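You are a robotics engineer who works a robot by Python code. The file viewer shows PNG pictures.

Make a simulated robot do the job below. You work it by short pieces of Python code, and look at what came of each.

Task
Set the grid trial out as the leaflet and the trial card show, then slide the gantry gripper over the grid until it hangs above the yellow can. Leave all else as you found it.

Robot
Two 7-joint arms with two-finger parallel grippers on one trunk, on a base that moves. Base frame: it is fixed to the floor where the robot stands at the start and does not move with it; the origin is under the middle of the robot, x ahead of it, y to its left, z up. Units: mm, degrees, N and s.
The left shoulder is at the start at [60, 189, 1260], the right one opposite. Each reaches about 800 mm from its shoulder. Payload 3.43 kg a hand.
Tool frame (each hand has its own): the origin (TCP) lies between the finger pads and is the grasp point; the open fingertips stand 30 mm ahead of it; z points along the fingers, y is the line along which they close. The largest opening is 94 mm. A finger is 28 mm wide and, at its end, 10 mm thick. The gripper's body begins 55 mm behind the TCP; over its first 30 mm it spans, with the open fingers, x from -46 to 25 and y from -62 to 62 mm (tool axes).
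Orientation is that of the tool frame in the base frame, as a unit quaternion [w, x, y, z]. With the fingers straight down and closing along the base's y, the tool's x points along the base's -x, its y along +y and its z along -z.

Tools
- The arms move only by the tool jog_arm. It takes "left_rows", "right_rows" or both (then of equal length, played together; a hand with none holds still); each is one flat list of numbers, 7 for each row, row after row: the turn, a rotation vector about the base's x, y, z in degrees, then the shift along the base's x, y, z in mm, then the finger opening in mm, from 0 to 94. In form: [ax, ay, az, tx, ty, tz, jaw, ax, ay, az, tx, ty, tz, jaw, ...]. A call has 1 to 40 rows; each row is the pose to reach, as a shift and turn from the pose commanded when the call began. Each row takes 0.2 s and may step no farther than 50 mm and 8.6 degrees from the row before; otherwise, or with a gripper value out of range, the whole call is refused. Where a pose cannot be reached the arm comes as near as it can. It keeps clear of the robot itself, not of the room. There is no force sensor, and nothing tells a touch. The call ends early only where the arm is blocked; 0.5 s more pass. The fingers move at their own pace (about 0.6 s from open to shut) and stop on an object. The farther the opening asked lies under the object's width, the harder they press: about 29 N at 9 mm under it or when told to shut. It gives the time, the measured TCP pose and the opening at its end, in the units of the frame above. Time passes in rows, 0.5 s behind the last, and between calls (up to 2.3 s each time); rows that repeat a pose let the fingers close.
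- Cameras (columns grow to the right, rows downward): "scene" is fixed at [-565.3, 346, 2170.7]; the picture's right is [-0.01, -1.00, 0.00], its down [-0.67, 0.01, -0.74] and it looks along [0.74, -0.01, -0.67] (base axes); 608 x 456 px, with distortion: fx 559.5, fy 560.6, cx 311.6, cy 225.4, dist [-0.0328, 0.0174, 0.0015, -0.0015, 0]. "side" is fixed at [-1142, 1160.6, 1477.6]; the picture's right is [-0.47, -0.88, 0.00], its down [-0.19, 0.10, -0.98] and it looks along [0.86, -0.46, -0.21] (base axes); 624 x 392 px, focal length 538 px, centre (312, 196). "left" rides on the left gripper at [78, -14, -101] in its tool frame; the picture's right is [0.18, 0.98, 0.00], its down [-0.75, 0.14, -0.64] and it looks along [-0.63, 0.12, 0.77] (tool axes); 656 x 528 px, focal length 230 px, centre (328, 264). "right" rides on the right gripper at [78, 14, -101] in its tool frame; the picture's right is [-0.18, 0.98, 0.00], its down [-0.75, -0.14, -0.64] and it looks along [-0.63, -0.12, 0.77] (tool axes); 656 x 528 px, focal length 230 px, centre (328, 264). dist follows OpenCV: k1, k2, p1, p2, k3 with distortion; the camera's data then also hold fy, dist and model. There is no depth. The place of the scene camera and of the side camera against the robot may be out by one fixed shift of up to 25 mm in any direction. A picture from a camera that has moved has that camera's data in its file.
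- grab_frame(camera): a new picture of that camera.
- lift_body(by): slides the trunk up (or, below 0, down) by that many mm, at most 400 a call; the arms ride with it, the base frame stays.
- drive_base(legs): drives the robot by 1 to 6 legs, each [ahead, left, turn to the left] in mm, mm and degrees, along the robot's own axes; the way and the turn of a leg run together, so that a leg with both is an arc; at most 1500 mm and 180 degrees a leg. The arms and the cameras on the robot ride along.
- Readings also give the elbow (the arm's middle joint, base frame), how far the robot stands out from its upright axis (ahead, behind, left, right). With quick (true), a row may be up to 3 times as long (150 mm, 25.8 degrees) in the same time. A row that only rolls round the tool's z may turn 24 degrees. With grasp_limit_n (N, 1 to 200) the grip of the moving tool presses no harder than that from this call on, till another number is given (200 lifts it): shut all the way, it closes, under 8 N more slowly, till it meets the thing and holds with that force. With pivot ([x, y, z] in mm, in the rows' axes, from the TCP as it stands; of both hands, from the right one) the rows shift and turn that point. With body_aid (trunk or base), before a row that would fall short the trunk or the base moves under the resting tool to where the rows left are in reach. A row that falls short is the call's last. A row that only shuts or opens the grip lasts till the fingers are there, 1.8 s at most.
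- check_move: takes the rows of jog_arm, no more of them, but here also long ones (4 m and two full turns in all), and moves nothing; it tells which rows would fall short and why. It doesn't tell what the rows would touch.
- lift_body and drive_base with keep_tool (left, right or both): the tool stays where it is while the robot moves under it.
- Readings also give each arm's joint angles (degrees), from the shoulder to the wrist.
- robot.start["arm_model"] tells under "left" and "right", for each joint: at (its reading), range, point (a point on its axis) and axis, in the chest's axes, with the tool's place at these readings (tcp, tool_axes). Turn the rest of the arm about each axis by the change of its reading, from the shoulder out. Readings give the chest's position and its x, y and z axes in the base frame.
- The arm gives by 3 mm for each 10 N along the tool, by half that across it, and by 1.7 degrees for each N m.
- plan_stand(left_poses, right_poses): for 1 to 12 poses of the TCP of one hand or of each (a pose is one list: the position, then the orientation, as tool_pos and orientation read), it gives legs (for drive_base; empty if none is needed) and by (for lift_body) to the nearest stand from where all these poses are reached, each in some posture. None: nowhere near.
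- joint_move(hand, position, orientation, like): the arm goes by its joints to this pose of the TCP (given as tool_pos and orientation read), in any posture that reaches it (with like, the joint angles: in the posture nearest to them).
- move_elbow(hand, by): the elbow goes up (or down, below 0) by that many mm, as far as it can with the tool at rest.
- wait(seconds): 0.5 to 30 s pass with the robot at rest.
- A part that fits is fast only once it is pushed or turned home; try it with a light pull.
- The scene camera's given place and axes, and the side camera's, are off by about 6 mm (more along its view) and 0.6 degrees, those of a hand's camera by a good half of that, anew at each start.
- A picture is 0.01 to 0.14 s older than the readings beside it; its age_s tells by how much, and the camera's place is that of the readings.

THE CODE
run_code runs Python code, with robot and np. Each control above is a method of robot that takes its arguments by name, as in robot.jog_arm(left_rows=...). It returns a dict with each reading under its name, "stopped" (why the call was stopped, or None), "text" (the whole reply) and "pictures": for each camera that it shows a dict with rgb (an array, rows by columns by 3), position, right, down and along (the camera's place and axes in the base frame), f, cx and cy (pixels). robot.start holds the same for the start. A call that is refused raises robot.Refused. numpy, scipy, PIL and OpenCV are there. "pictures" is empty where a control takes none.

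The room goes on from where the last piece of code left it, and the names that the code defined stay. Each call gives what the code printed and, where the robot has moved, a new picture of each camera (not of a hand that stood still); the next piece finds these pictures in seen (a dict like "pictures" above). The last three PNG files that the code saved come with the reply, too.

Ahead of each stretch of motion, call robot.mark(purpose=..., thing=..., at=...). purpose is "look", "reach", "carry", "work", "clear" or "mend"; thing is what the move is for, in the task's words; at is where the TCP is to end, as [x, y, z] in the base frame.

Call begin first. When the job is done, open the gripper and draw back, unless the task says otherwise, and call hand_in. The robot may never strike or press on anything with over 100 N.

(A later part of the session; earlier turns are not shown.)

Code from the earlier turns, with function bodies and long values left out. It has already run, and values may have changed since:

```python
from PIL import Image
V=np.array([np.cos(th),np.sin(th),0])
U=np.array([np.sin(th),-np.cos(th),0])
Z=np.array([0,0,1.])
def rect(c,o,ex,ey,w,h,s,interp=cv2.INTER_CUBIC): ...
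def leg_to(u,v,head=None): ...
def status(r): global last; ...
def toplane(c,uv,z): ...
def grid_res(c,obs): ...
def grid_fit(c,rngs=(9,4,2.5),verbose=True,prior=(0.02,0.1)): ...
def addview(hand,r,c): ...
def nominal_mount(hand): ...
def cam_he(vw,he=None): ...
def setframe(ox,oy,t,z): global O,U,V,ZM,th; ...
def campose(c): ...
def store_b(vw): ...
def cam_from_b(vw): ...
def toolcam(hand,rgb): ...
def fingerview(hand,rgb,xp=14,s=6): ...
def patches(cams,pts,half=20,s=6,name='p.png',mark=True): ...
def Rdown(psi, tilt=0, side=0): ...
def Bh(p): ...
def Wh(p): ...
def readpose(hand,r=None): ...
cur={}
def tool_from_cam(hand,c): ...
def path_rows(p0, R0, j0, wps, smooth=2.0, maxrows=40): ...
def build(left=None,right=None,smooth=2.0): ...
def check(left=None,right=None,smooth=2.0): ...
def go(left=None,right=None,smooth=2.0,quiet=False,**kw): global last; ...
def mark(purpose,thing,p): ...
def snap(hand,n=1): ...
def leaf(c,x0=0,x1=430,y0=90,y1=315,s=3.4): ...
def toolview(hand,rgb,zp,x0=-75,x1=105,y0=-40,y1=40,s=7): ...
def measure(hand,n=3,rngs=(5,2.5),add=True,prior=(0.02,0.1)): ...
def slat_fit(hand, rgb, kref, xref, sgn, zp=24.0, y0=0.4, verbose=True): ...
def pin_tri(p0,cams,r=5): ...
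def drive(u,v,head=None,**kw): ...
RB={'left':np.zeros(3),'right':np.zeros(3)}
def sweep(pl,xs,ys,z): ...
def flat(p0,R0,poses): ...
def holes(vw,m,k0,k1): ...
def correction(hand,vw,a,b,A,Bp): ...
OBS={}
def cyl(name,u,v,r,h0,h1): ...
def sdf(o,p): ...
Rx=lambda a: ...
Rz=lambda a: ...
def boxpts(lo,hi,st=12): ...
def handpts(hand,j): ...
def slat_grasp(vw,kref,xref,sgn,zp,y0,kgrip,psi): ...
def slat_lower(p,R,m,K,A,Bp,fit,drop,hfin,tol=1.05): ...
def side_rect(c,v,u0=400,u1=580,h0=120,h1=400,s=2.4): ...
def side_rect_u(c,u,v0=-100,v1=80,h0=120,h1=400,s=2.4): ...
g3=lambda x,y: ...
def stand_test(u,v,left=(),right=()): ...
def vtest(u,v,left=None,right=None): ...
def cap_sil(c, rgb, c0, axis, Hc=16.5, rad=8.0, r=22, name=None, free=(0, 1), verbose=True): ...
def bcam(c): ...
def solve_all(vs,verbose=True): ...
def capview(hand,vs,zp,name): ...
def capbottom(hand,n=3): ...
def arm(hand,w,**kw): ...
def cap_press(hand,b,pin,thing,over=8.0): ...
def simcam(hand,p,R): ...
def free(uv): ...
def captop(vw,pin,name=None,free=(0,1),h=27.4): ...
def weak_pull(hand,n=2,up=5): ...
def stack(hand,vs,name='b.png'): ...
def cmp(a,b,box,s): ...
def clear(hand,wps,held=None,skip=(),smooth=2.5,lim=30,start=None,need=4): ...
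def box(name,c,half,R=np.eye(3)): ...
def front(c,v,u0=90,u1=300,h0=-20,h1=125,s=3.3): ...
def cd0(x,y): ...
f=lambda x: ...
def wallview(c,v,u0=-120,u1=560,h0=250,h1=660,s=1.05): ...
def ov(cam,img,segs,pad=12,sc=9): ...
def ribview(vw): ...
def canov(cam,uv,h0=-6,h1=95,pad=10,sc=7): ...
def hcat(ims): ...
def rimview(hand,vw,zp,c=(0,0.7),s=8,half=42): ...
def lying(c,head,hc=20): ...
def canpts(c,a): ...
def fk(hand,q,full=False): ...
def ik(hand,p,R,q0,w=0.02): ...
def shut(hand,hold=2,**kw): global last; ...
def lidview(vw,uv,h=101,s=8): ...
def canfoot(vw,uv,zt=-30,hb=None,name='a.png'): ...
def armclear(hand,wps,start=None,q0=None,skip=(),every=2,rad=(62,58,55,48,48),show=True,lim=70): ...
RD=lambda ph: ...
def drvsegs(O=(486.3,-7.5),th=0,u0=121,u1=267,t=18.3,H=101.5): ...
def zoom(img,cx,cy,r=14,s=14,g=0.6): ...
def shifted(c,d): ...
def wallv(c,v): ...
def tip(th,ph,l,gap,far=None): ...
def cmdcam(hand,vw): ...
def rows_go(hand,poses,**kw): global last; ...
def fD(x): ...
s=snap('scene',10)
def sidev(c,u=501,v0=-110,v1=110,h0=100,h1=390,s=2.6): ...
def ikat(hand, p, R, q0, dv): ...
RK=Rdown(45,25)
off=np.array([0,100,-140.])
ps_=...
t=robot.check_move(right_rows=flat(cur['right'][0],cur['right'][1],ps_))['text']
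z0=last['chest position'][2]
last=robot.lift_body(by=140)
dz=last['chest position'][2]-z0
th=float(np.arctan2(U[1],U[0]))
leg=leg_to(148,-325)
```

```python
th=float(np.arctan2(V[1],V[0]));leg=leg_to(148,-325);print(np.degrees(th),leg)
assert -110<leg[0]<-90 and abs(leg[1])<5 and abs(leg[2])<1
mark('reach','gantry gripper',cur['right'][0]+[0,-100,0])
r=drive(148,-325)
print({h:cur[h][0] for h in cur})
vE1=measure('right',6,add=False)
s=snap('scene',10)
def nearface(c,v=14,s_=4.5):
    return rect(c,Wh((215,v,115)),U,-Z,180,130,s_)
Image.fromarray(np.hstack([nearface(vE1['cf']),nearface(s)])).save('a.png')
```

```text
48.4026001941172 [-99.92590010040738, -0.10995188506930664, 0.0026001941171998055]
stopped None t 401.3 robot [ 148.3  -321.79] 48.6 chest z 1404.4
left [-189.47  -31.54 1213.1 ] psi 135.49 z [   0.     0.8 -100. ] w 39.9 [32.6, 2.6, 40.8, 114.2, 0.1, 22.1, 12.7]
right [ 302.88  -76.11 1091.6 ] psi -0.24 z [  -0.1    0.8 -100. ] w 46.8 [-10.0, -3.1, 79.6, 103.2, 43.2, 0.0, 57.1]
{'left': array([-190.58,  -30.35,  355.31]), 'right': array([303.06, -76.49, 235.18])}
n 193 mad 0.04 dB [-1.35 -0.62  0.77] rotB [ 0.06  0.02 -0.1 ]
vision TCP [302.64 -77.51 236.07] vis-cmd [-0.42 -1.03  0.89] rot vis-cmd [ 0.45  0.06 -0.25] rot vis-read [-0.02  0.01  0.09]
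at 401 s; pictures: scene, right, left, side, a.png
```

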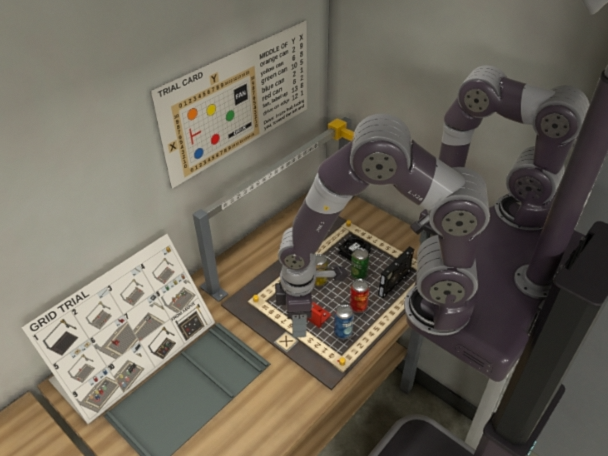

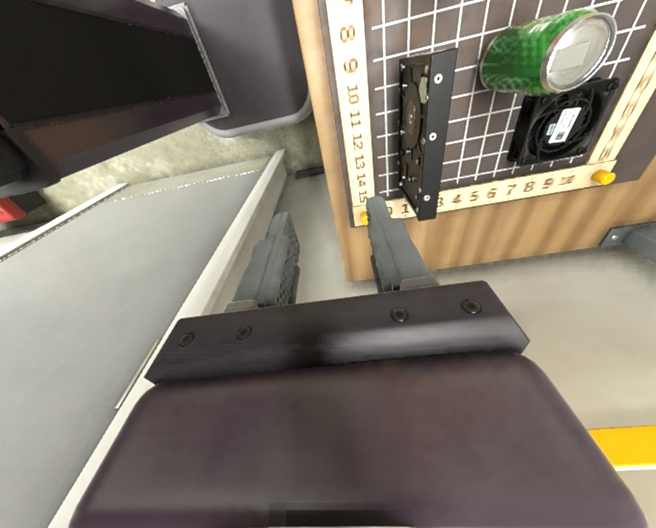

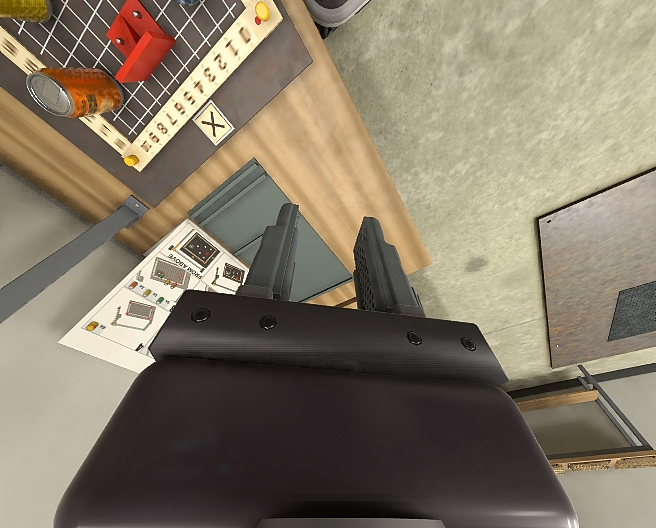

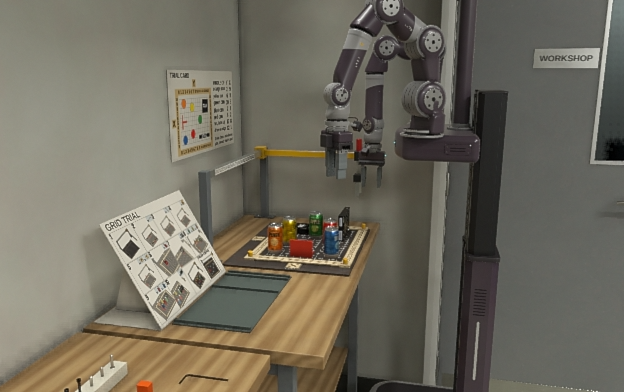

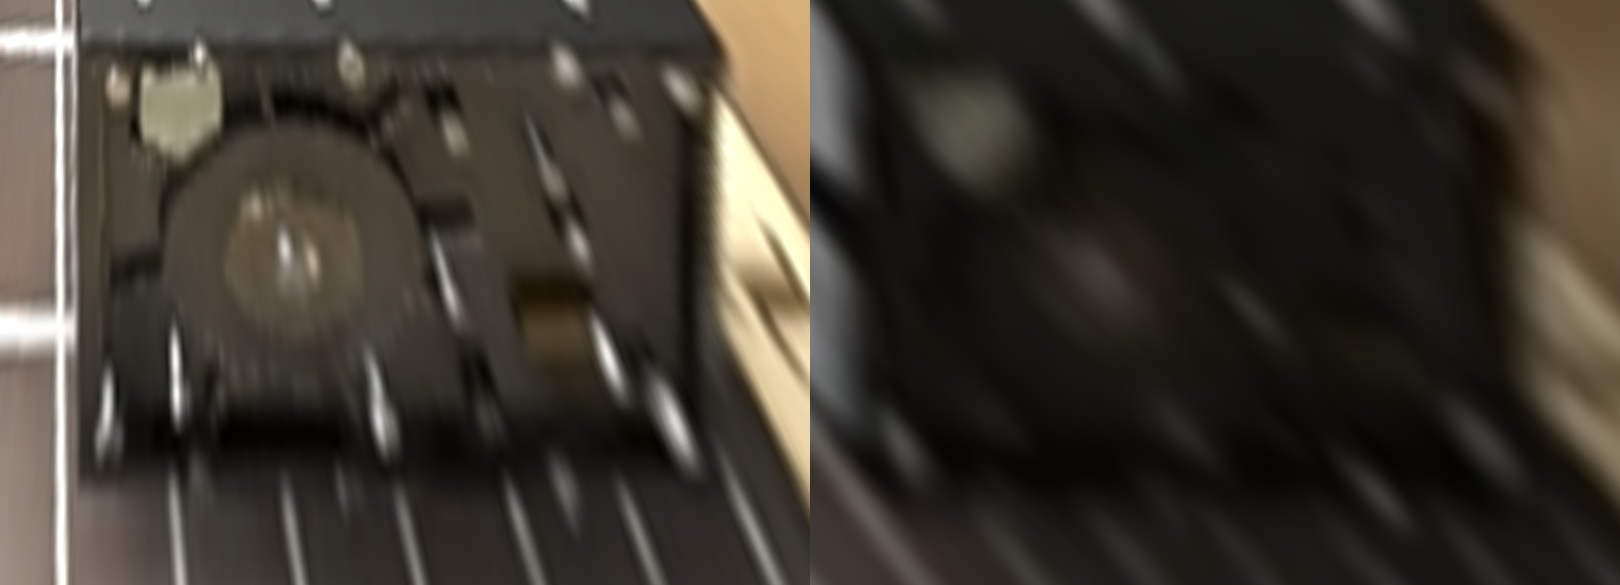

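```python
cur['right']=(vE1['tp']+[-0.8,0,-0.5],cur['right'][1],cur['right'][2])
K0=np.array([501,0,350.]);preK=K0-58*RK[:,2]
wp=[((335,-62,330),Rdown(15,8),44,38),((410,-38,420),Rdown(38,20),44,38),((468,-24,425),RK,44,28),(preK,RK,44,16)]
clear('right',wp+[(K0,RK,44,12)],need=4,lim=40);armclear('right',wp+[(K0,RK,44,12)])
r=check(None,wp+[(K0,RK,44,12),((154,204,350),RK,44,40)])
assert 'every row' in r['text']
mark('reach','gantry gripper',preK)
arm('right',wp)
vK1=measure('right',6,add=False)
def knobsegs(u,v,h0=313,h1=364,r=11.5):
    t=np.linspace(0,2*np.pi,30)
    return [[(u+r*np.cos(x),v+r*np.sin(x),h) for x in t] for h in (h0,h1)]
Image.fromarray(ov(vK1['cf'],vK1['c']['rgb'],knobsegs(501,0)+knobsegs(501,-62,305,355),25,4)).save('a.png')
```

```text
rows 18 clearances {('hand', 'redknob'): (11.0, 13), ('hand', 'blackknob'): (14.6, 17), ('hand', 'wallR'): (7.1, 18), ('hand', 'gcar'): (5.9, 18), ('hand', 'garm'): (13.1, 18)}
[(1, [-10, 0, 74, 107, 43, -1, 56], 0.0), (3, [-9, 12, 41, 130, 49, -6, 41], 0.0), (5, [-5, 14, 16, 147, 87, -11, -13], 0.1), (7, [3, 0, 17, 147, 107, -15, -57], 0.0), (9, [16, -5, 19, 144, 94, -12, -64], 0.0), (11, [23, -11, 36, 133, 82, -9, -62], 0.0), (13, [25, -14, 49, 123, 78, -9, -59], 0.0), (15, [26, -16, 60, 115, 74, -8, -57], 0.0), (17, [27, -17, 66, 109, 72, -8, -55], 0.0), (18, [27, -17, 67, 108, 72, -8, -55], 0.0)] (18, [27, -17, 67, 108, 72, -8, -55], 0.0)
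arm clearances {'wallR': (56, 18, 'link5'), 'redknob': (70, 18, 'link5')}
27 every row is in reach
stopped None t 404.8 robot [ 148.26 -321.43] 48.6 chest z 1402.7
left [-189.56  -28.42 1213.1 ] psi 135.49 z [   0.     0.4 -100. ] w 39.9 [32.6, 2.2, 40.5, 114.3, 0.0, 22.7, 12.7]
right [ 485.84  -14.38 1258.3 ] psi 44.29 z [ 29.4  30.1 -90.7] w 44.4 [25.4, -12.2, 40.1, 130.0, 77.8, -8.0, -59.1]
right rows 12 read-cmd [ 2.17  2.95 -0.67]
few 11
vision TCP [484.09 -13.25 401.63] vis-cmd [ 0.42  4.09 -0.93] rot vis-cmd [ 0.38  0.35 -0.33] rot vis-read [ 0.1  -0.12  0.13]
at 405 s; pictures: scene, right, side, a.png
```

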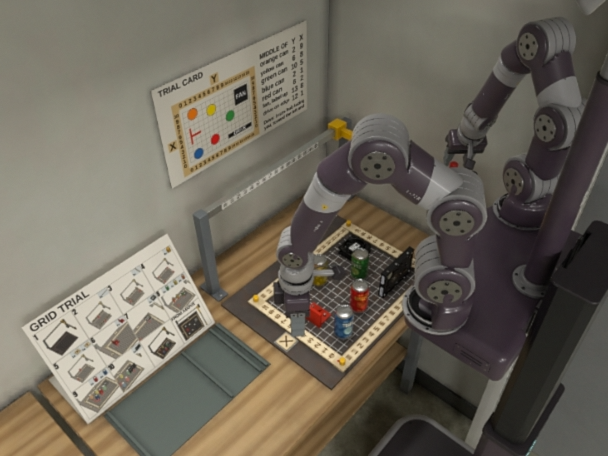

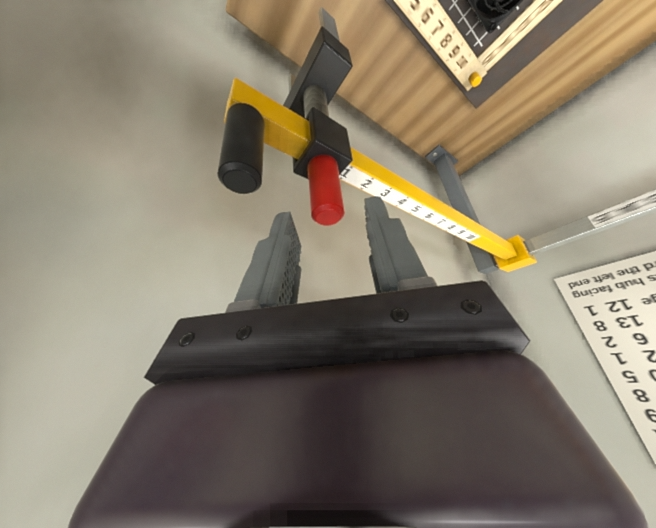

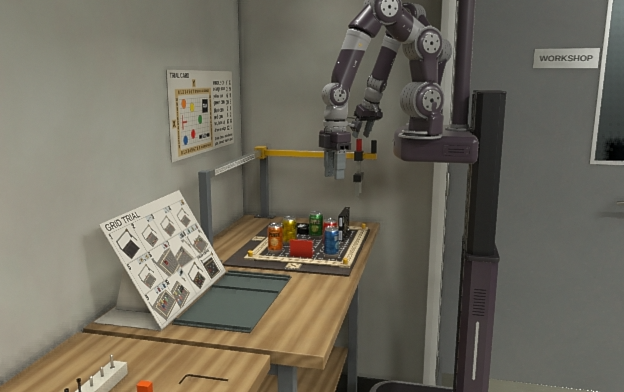

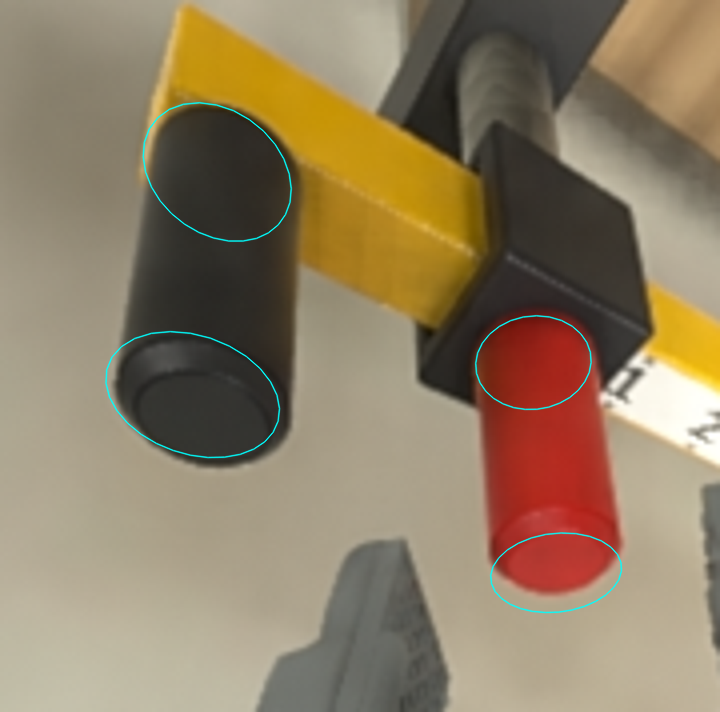

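```python
K1=np.array([496.0,-7.8,352.])
mark('reach','gantry gripper',K1)
arm('right',[(K1-30*RK[:,2]+[0,0,3],RK,44,14),(K1,RK,42,12)],smooth=1.5,quiet=True)
vK2=snap('right',3)
shut('right',hold=1)
vK3=snap('right',3);status(last);print(readpose('right')[0]-cur['right'][0])
Image.fromarray(np.hstack([np.array(Image.fromarray(v_['c']['rgb']).crop((230,110,440,320)).resize((735,735),Image.LANCZOS)) for v_ in (vK2,vK3)])).save('a.png')
```

```text
t 407.1 width 27.4
stopped None t 407.1 robot [ 148.26 -321.43] 48.6 chest z 1402.4
left [-189.85  -28.4  1213.  ] psi 135.49 z [   0.     0.4 -100. ] w 39.9 [32.6, 2.1, 40.5, 114.3, 0.0, 22.7, 12.7]
right [ 498.4    -5.64 1207.7 ] psi 44.90 z [ 29.1  30.1 -90.8] w 27.4 [27.2, -16.7, 63.9, 112.7, 61.6, -8.0, -44.9]
[ 2.4   2.16 -0.7 ]
at 407 s; pictures: scene, right, side, a.png
```

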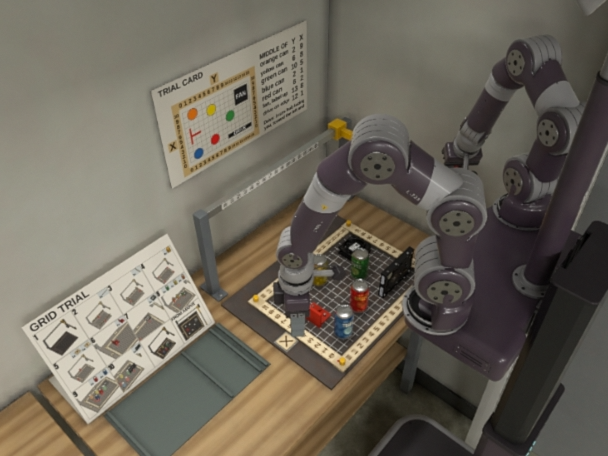

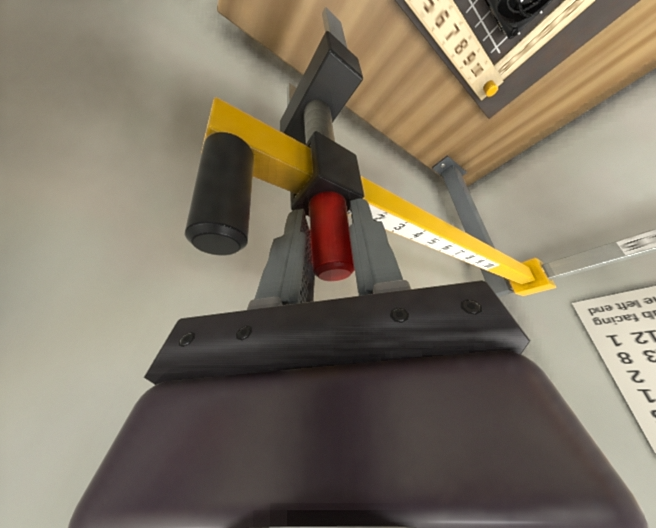

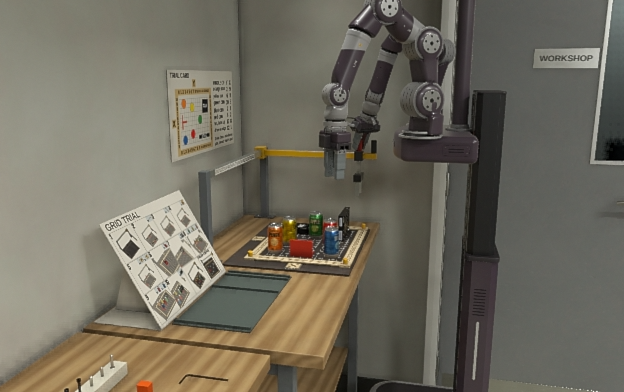

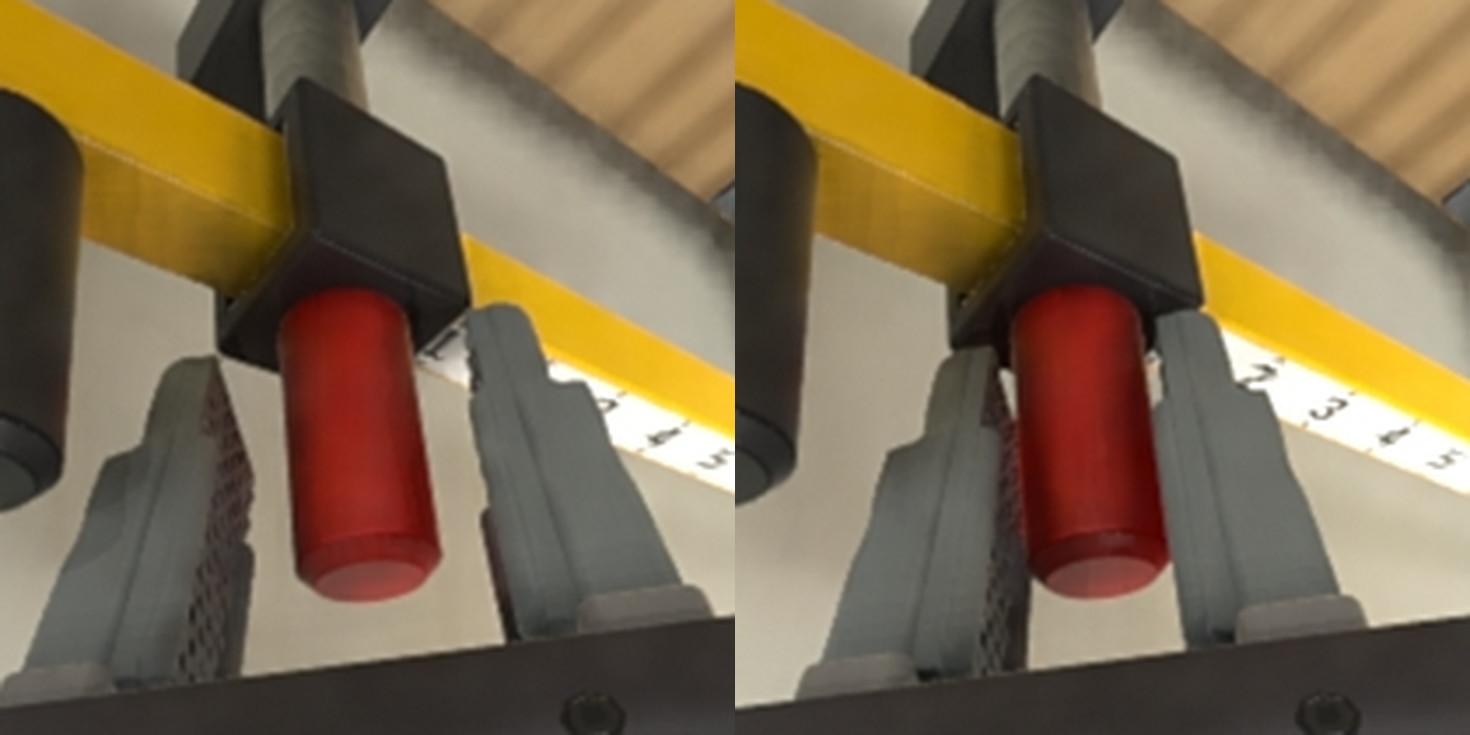

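```python
for k in ['garm','redknob','blackknob','ggrip','gfing','gcol','gcar','rail','postL','postR']:print(k,OBS[k])
s0=snap('scene',3);d0=snap('side',3);r0=snap('right',2)
Image.fromarray(s0['rgb']).resize((1216,912),Image.BICUBIC).save('a.png')
Image.fromarray(d0['rgb']).resize((1248,784),Image.BICUBIC).save('b.png')
Image.fromarray(r0['c']['rgb']).resize((1312,1056),Image.BICUBIC).save('c.png')
status(last)
K2=np.array([148.5,195.7,352.])
check(right=[(K2,RK,0,15)])
clear('right',[(K2,RK,27,15)],skip=('garm','redknob','blackknob','ggrip','gfing','gcol','gcar'),lim=60)
```

```text
garm ('b', array([501., 182., 294.]), array([ 10., 260.,  11.]), array([[1., 0., 0.],
       [0., 1., 0.],
       [0., 0., 1.]]))
redknob ('c', array([501.,   0., 337.]), 11, 27.0)
blackknob ('c', array([501., -62., 330.]), 11, 25.0)
ggrip ('b', array([501.,   0., 202.]), array([39., 15., 14.]), array([[1., 0., 0.],
       [0., 1., 0.],
       [0., 0., 1.]]))
gfing ('b', array([501.,   0., 159.]), array([38.,  9., 29.]), array([[1., 0., 0.],
       [0., 1., 0.],
       [0., 0., 1.]]))
gcol ('c', array([501.,   0., 246.]), 11, 30.0)
gcar ('b', array([501.,   0., 292.]), array([17., 17., 19.]), array([[1., 0., 0.],
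       [0., 1., 0.],
       [0., 0., 1.]]))
rail ('b', array([235., 429., 292.]), array([310.,  12.,  12.]), array([[1., 0., 0.],
       [0., 1., 0.],
       [0., 0., 1.]]))
postL ('b', array([-80., 429., 150.]), array([ 16.,  16., 156.]), array([[1., 0., 0.],
       [0., 1., 0.],
       [0., 0., 1.]]))
postR ('b', array([545., 429., 150.]), array([ 16.,  16., 156.]), array([[1., 0., 0.],
       [0., 1., 0.],
       [0., 0., 1.]]))
stopped None t 407.1 robot [ 148.26 -321.43] 48.6 chest z 1402.4
left [-189.85  -28.4  1213.  ] psi 135.49 z [   0.     0.4 -100. ] w 39.9 [32.6, 2.1, 40.5, 114.3, 0.0, 22.7, 12.7]
right [ 498.4    -5.64 1207.7 ] psi 44.90 z [ 29.1  30.1 -90.8] w 27.4 [27.2, -16.7, 63.9, 112.7, 61.6, -8.0, -44.9]
29 every row is in reach
rows 30 clearances {('hand', 'wallR'): (14.7, 1)}
at 407 s; pictures: scene, side, a.png, b.png, c.png
```

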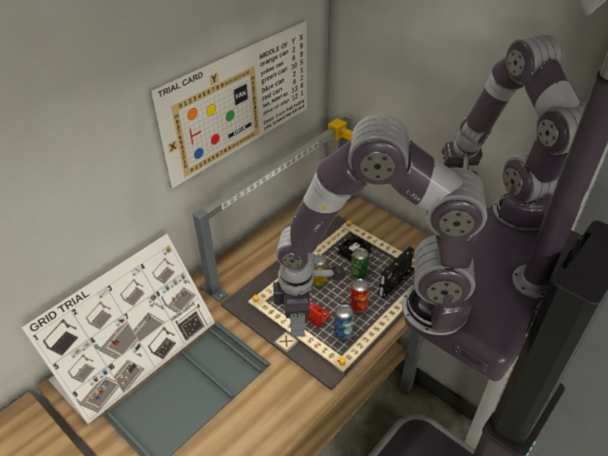

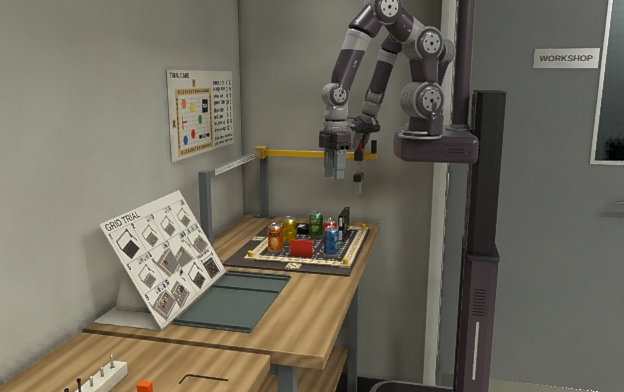

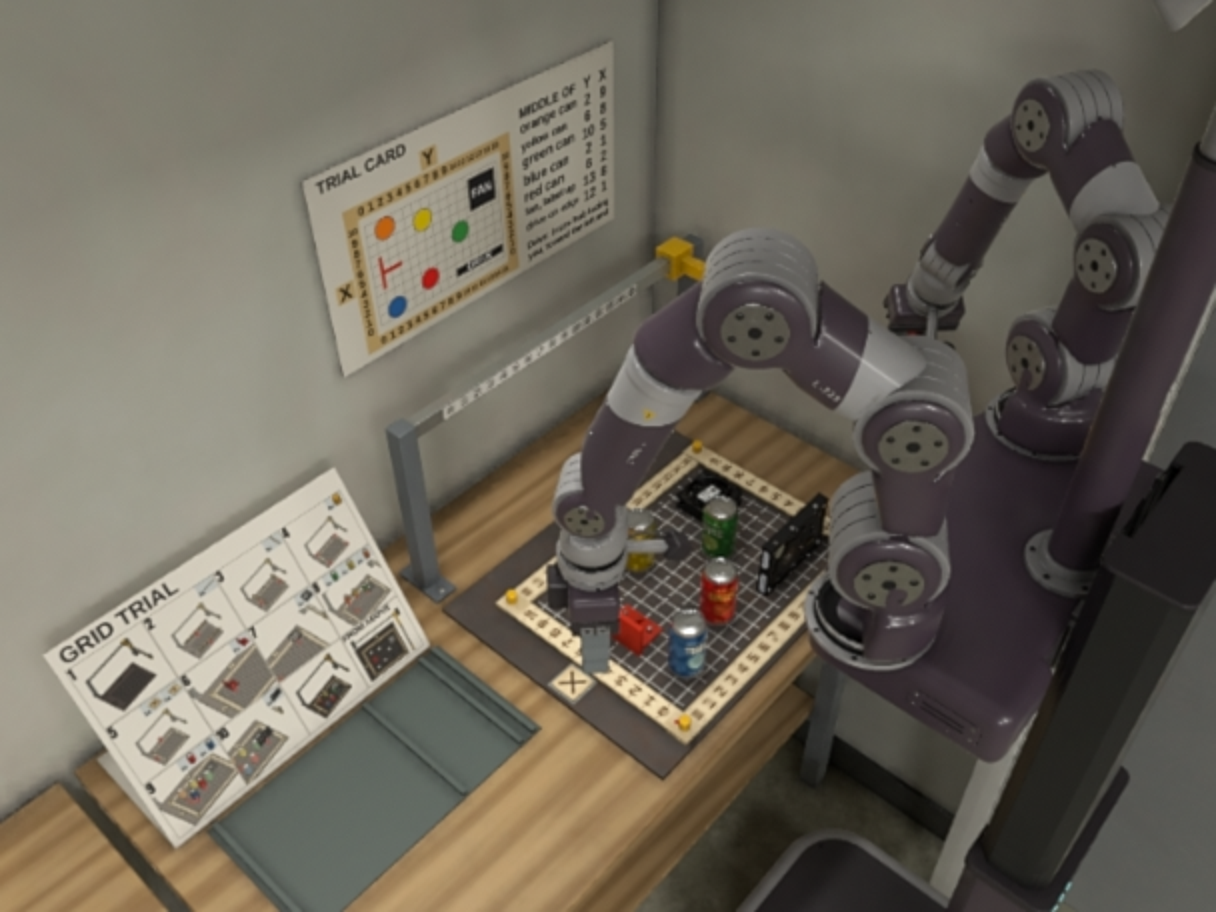

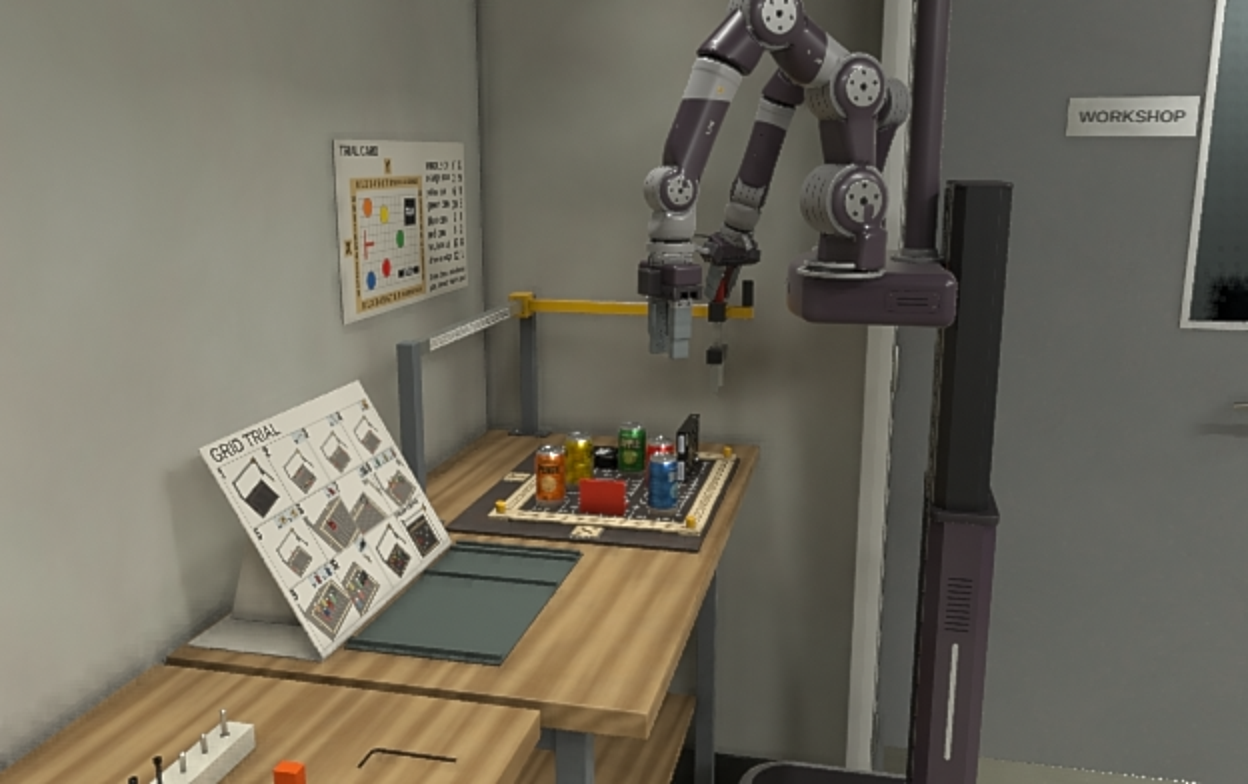

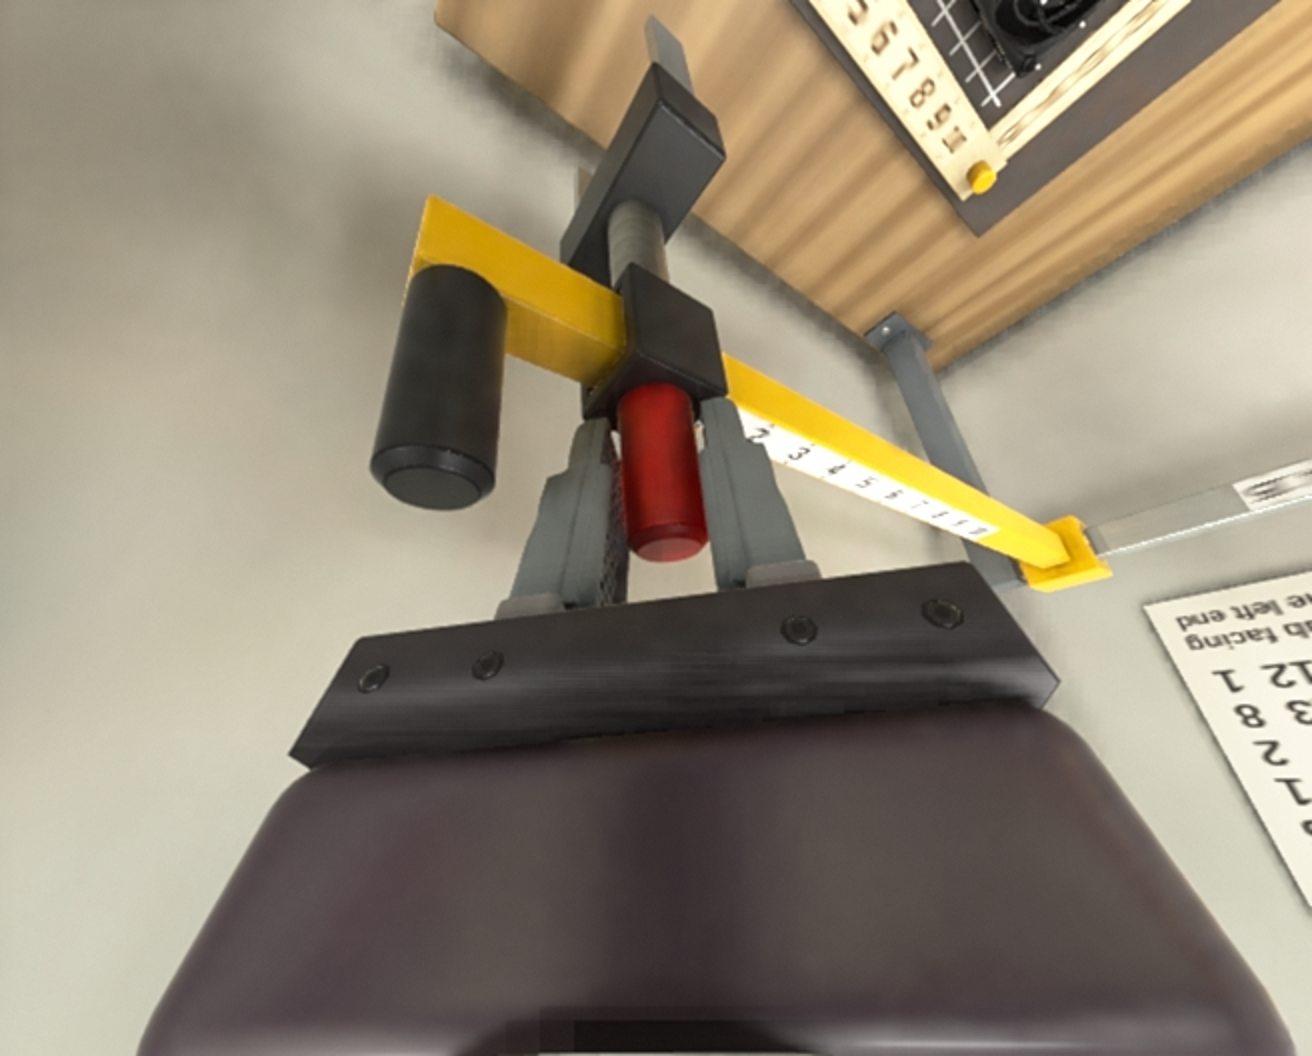

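```python
r0=snap('right',4)
img=r0['c']['rgb']
Image.fromarray(img).crop((260,150,420,320)).resize((1120,1190),Image.BICUBIC).save('a.png')
cf=r0['cf']
im=ov(cf,img,knobsegs(501,0.5)+knobsegs(501,0.5,r=14),pad=35,sc=8)
Image.fromarray(im).save('b.png')
print(last['text'][:1500])
```

```text
clock: 407.1
left_tool_pos: [187.6, 358.8, 1213.0]
left_orientation: [-0.002, 0.731, -0.683, 0.0]
left_width: 39.9
left_joint angles: [32.6, 2.1, 40.5, 114.3, 0.0, 22.7, 12.7]
left_elbow: [166.1, 220.4, 1655.3]
right_tool_pos: [717.4, -81.1, 1207.7]
right_orientation: [0.214, -0.029, 0.976, 0.01]
right_width: 27.4
right_joint angles: [27.2, -16.7, 63.9, 112.7, 61.6, -8.0, -44.9]
right_elbow: [514.9, -133.6, 1634.3]
right joints allow a turn about the tool's z of: [220.0, -170.0]
trunk travel left (down, up): [-977.0, 13.0]
robot x, y, heading: [245.9, -84.8, 48.6]
stands out: [352.0, 253.0, 390.0, 383.0]
chest position: [246.5, -85.5, 1402.4]
chest axes: [[0.6623, 0.7492, -0.0007], [-0.7492, 0.6623, -0.0003], [0.0002, 0.0008, 1.0]]
at 407 s; pictures: a.png, b.png
```

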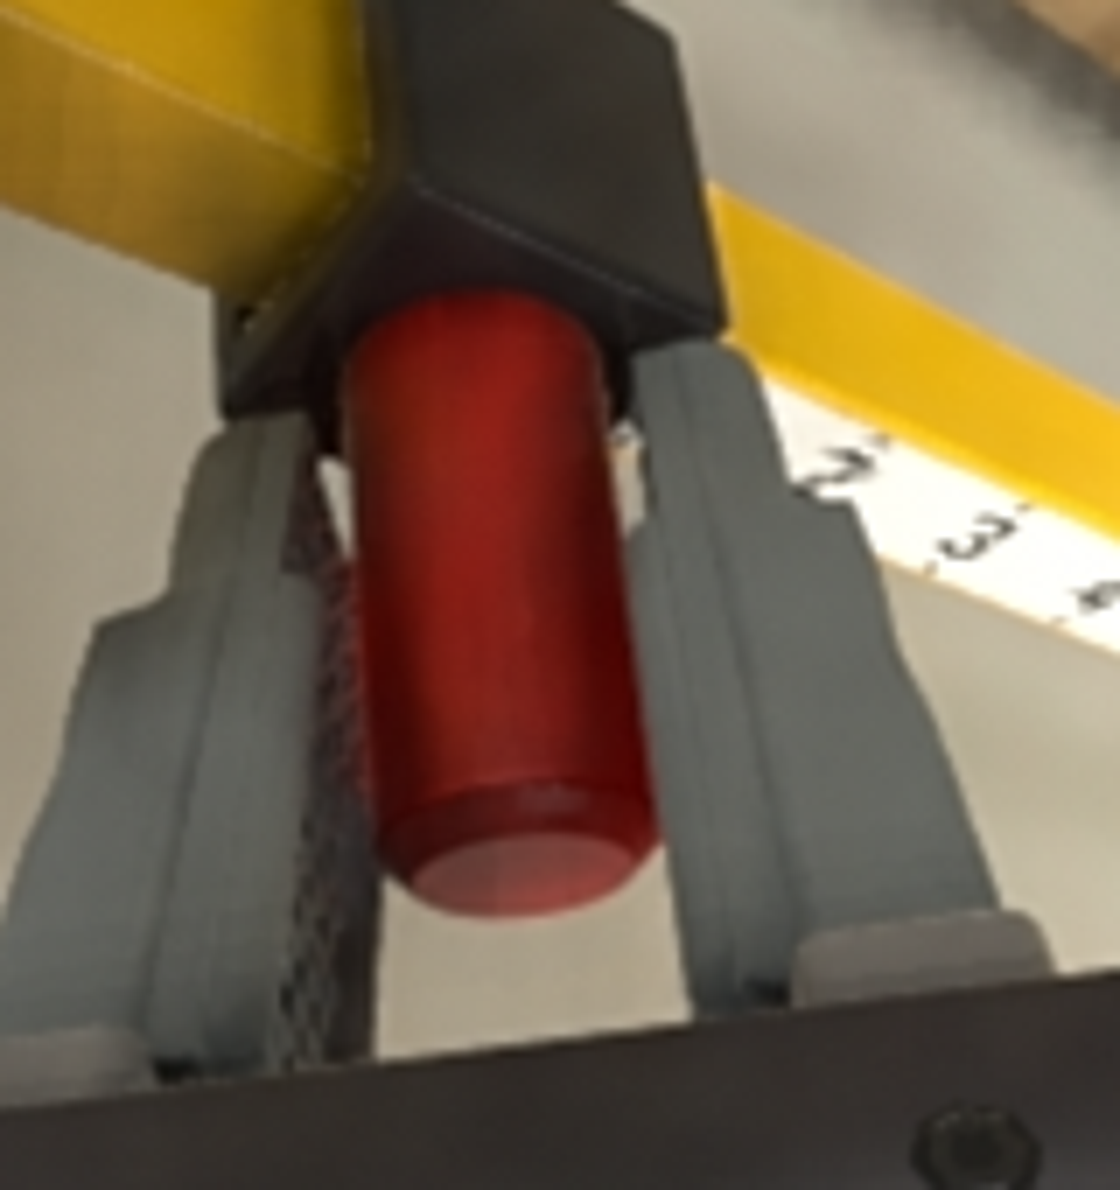

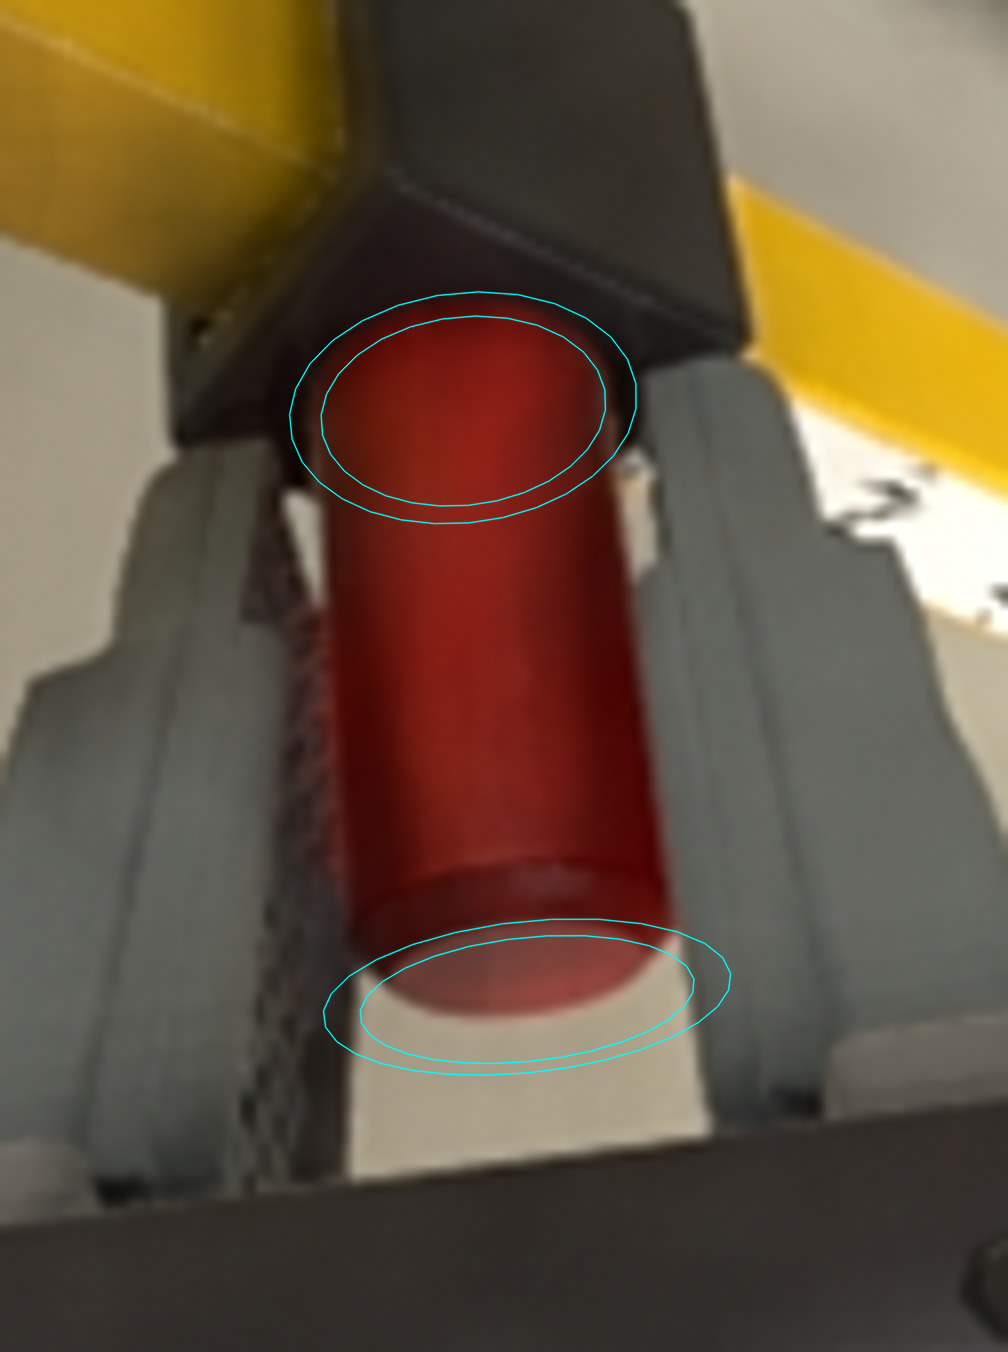

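```python
mark('work','gantry gripper',K2)
dK=(K2-K1)/np.linalg.norm(K2-K1)
r=arm('right',[(K1+dK*40,RK,0,8)],smooth=2.0)
r1=snap('right',3)
a=np.array(Image.fromarray(r0['c']['rgb']).crop((170,80,570,340)).resize((1200,780),Image.BICUBIC))
b=np.array(Image.fromarray(r1['c']['rgb']).crop((170,80,570,340)).resize((1200,780),Image.BICUBIC))
Image.fromarray(np.vstack([a,b])).save('a.png')
```

```text
stopped None t 409.0 robot [ 148.26 -321.43] 48.6 chest z 1408.4
left [-188.49  -29.47 1213.4 ] psi 135.49 z [  -0.2    0.6 -100. ] w 39.9 [32.6, 2.4, 41.9, 113.5, 0.0, 21.9, 12.7]
right [ 465.08   14.12 1207.2 ] psi 44.59 z [ 29.5  29.7 -90.8] w 27.5 [17.0, -8.9, 57.4, 115.3, 61.9, -12.8, -35.1]
right rows 7 read-cmd [ 3.59  1.71 -1.2 ]
at 409 s; pictures: scene, right, side, a.png
```

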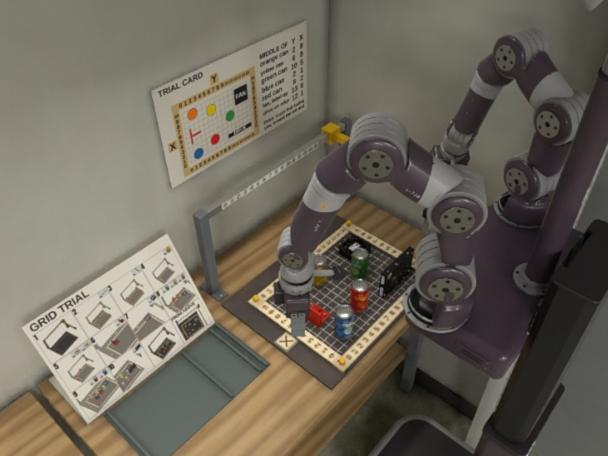

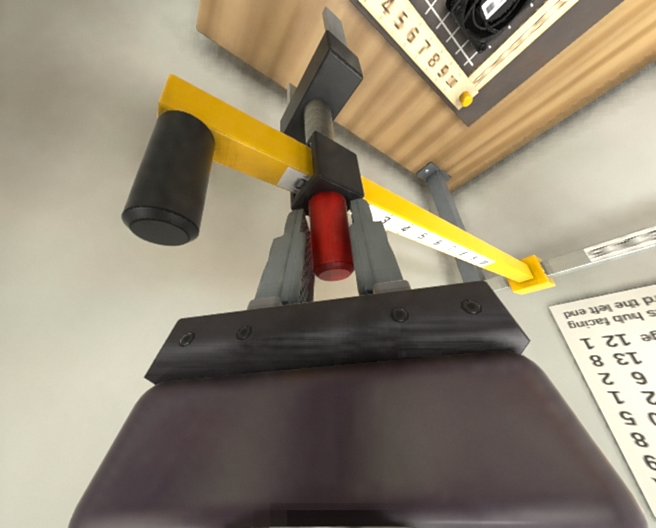

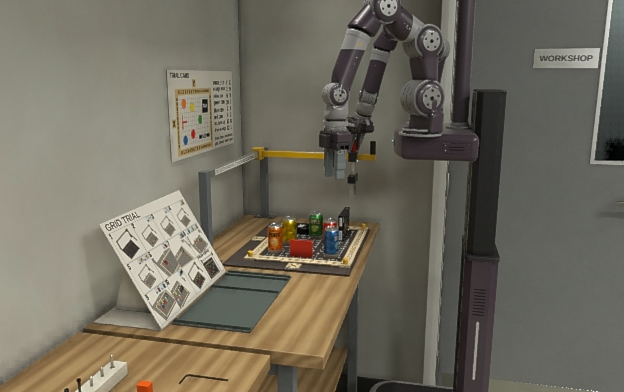

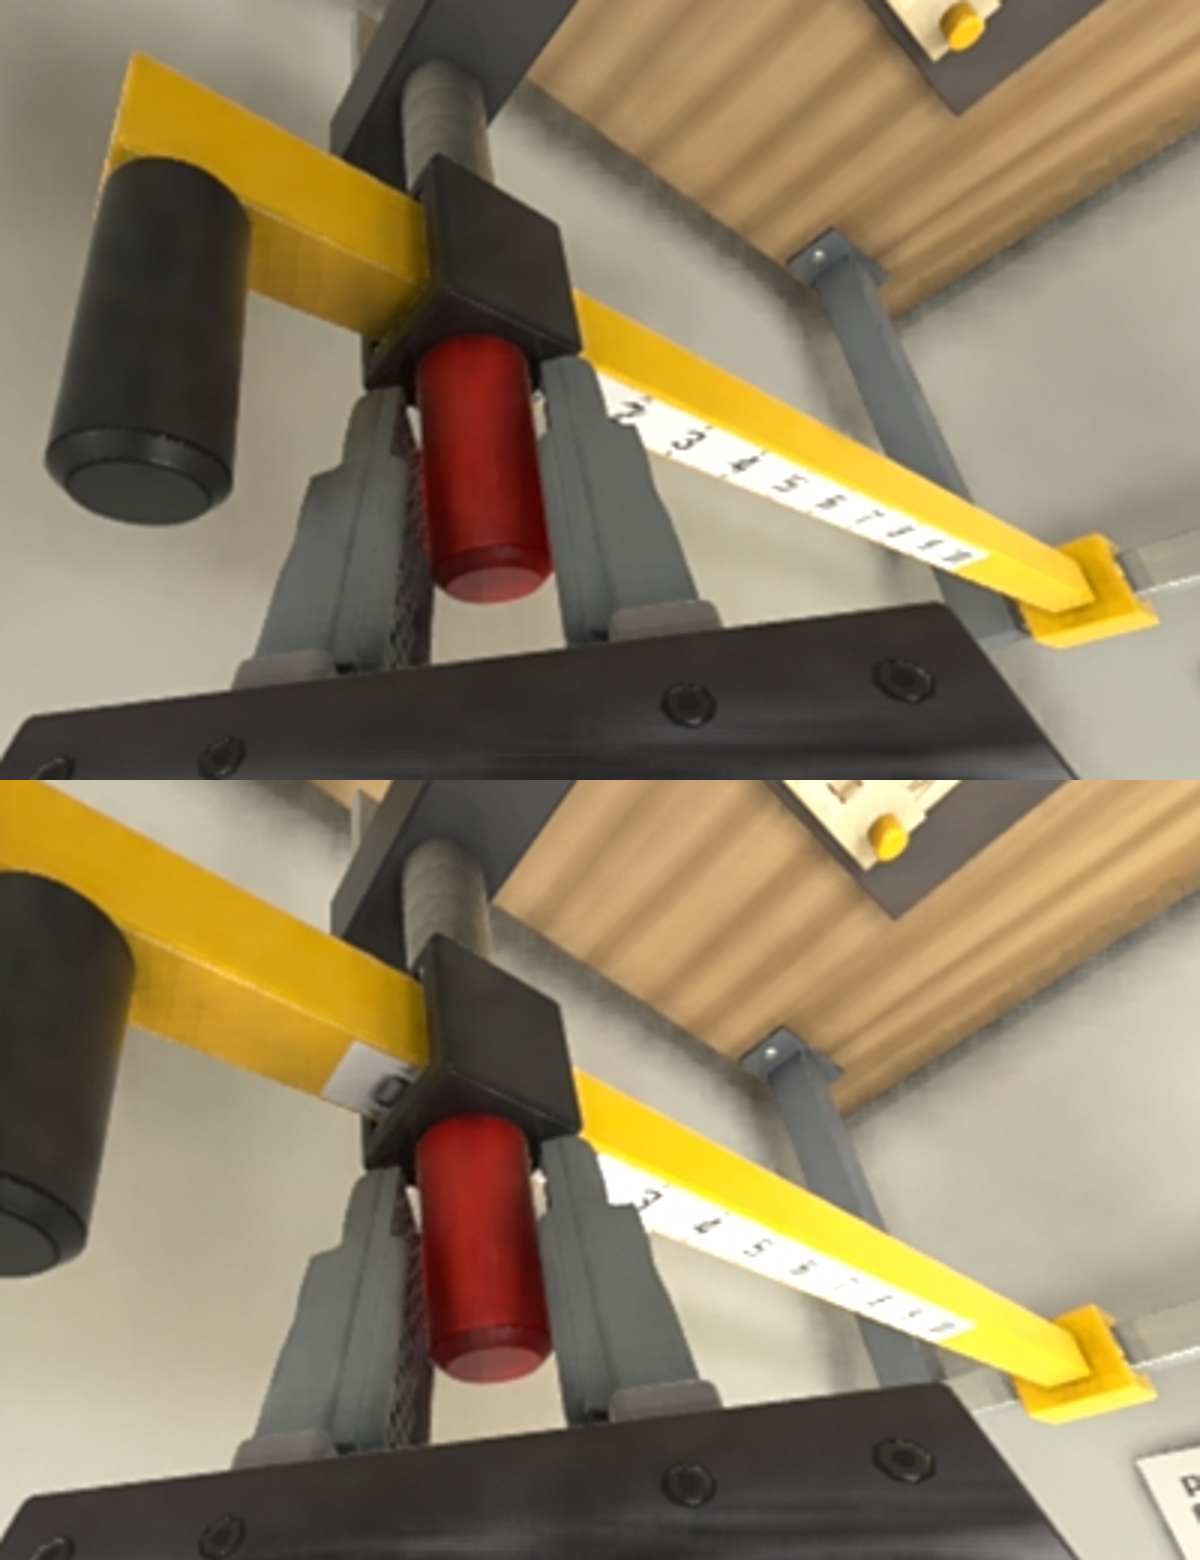

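```python
K2=np.array([148.0,196.0,352.])
rr=check(right=[(K2,RK,0,16)],smooth=3.0)
assert 'every row' in rr['text']
mark('work','gantry gripper',K2)
r=arm('right',[(K2,RK,0,16)],smooth=3.0)
r2=measure('right',3,add=False)
Image.fromarray(r2['c']['rgb']).resize((1312,1056),Image.BICUBIC).save('a.png')
```

```text
26 every row is in reach
stopped None t 414.4 robot [ 148.26 -321.43] 48.6 chest z 1407.9
left [-190.83  -29.55 1212.4 ] psi 135.49 z [   0.     0.4 -100. ] w 39.9 [32.6, 2.4, 42.0, 113.5, 0.1, 21.8, 12.6]
right [ 150.44  199.08 1206.7 ] psi 44.76 z [ 29.7  29.5 -90.8] w 27.2 [-31.7, 49.9, 3.2, 86.6, 141.6, -41.0, -73.4]
right rows 26 read-cmd [ 2.44  3.08 -1.7 ]
n 147 mad 0.04 dB [-0.89  1.17  0.67] rotB [-0.06 -0.06  0.1 ]
vision TCP [148.12 199.12 350.62] vis-cmd [ 0.12  3.12 -1.38] rot vis-cmd [-0.26  0.16 -0.18] rot vis-read [-0.08 -0.03  0.05]
at 414 s; pictures: scene, right, side, a.png
```

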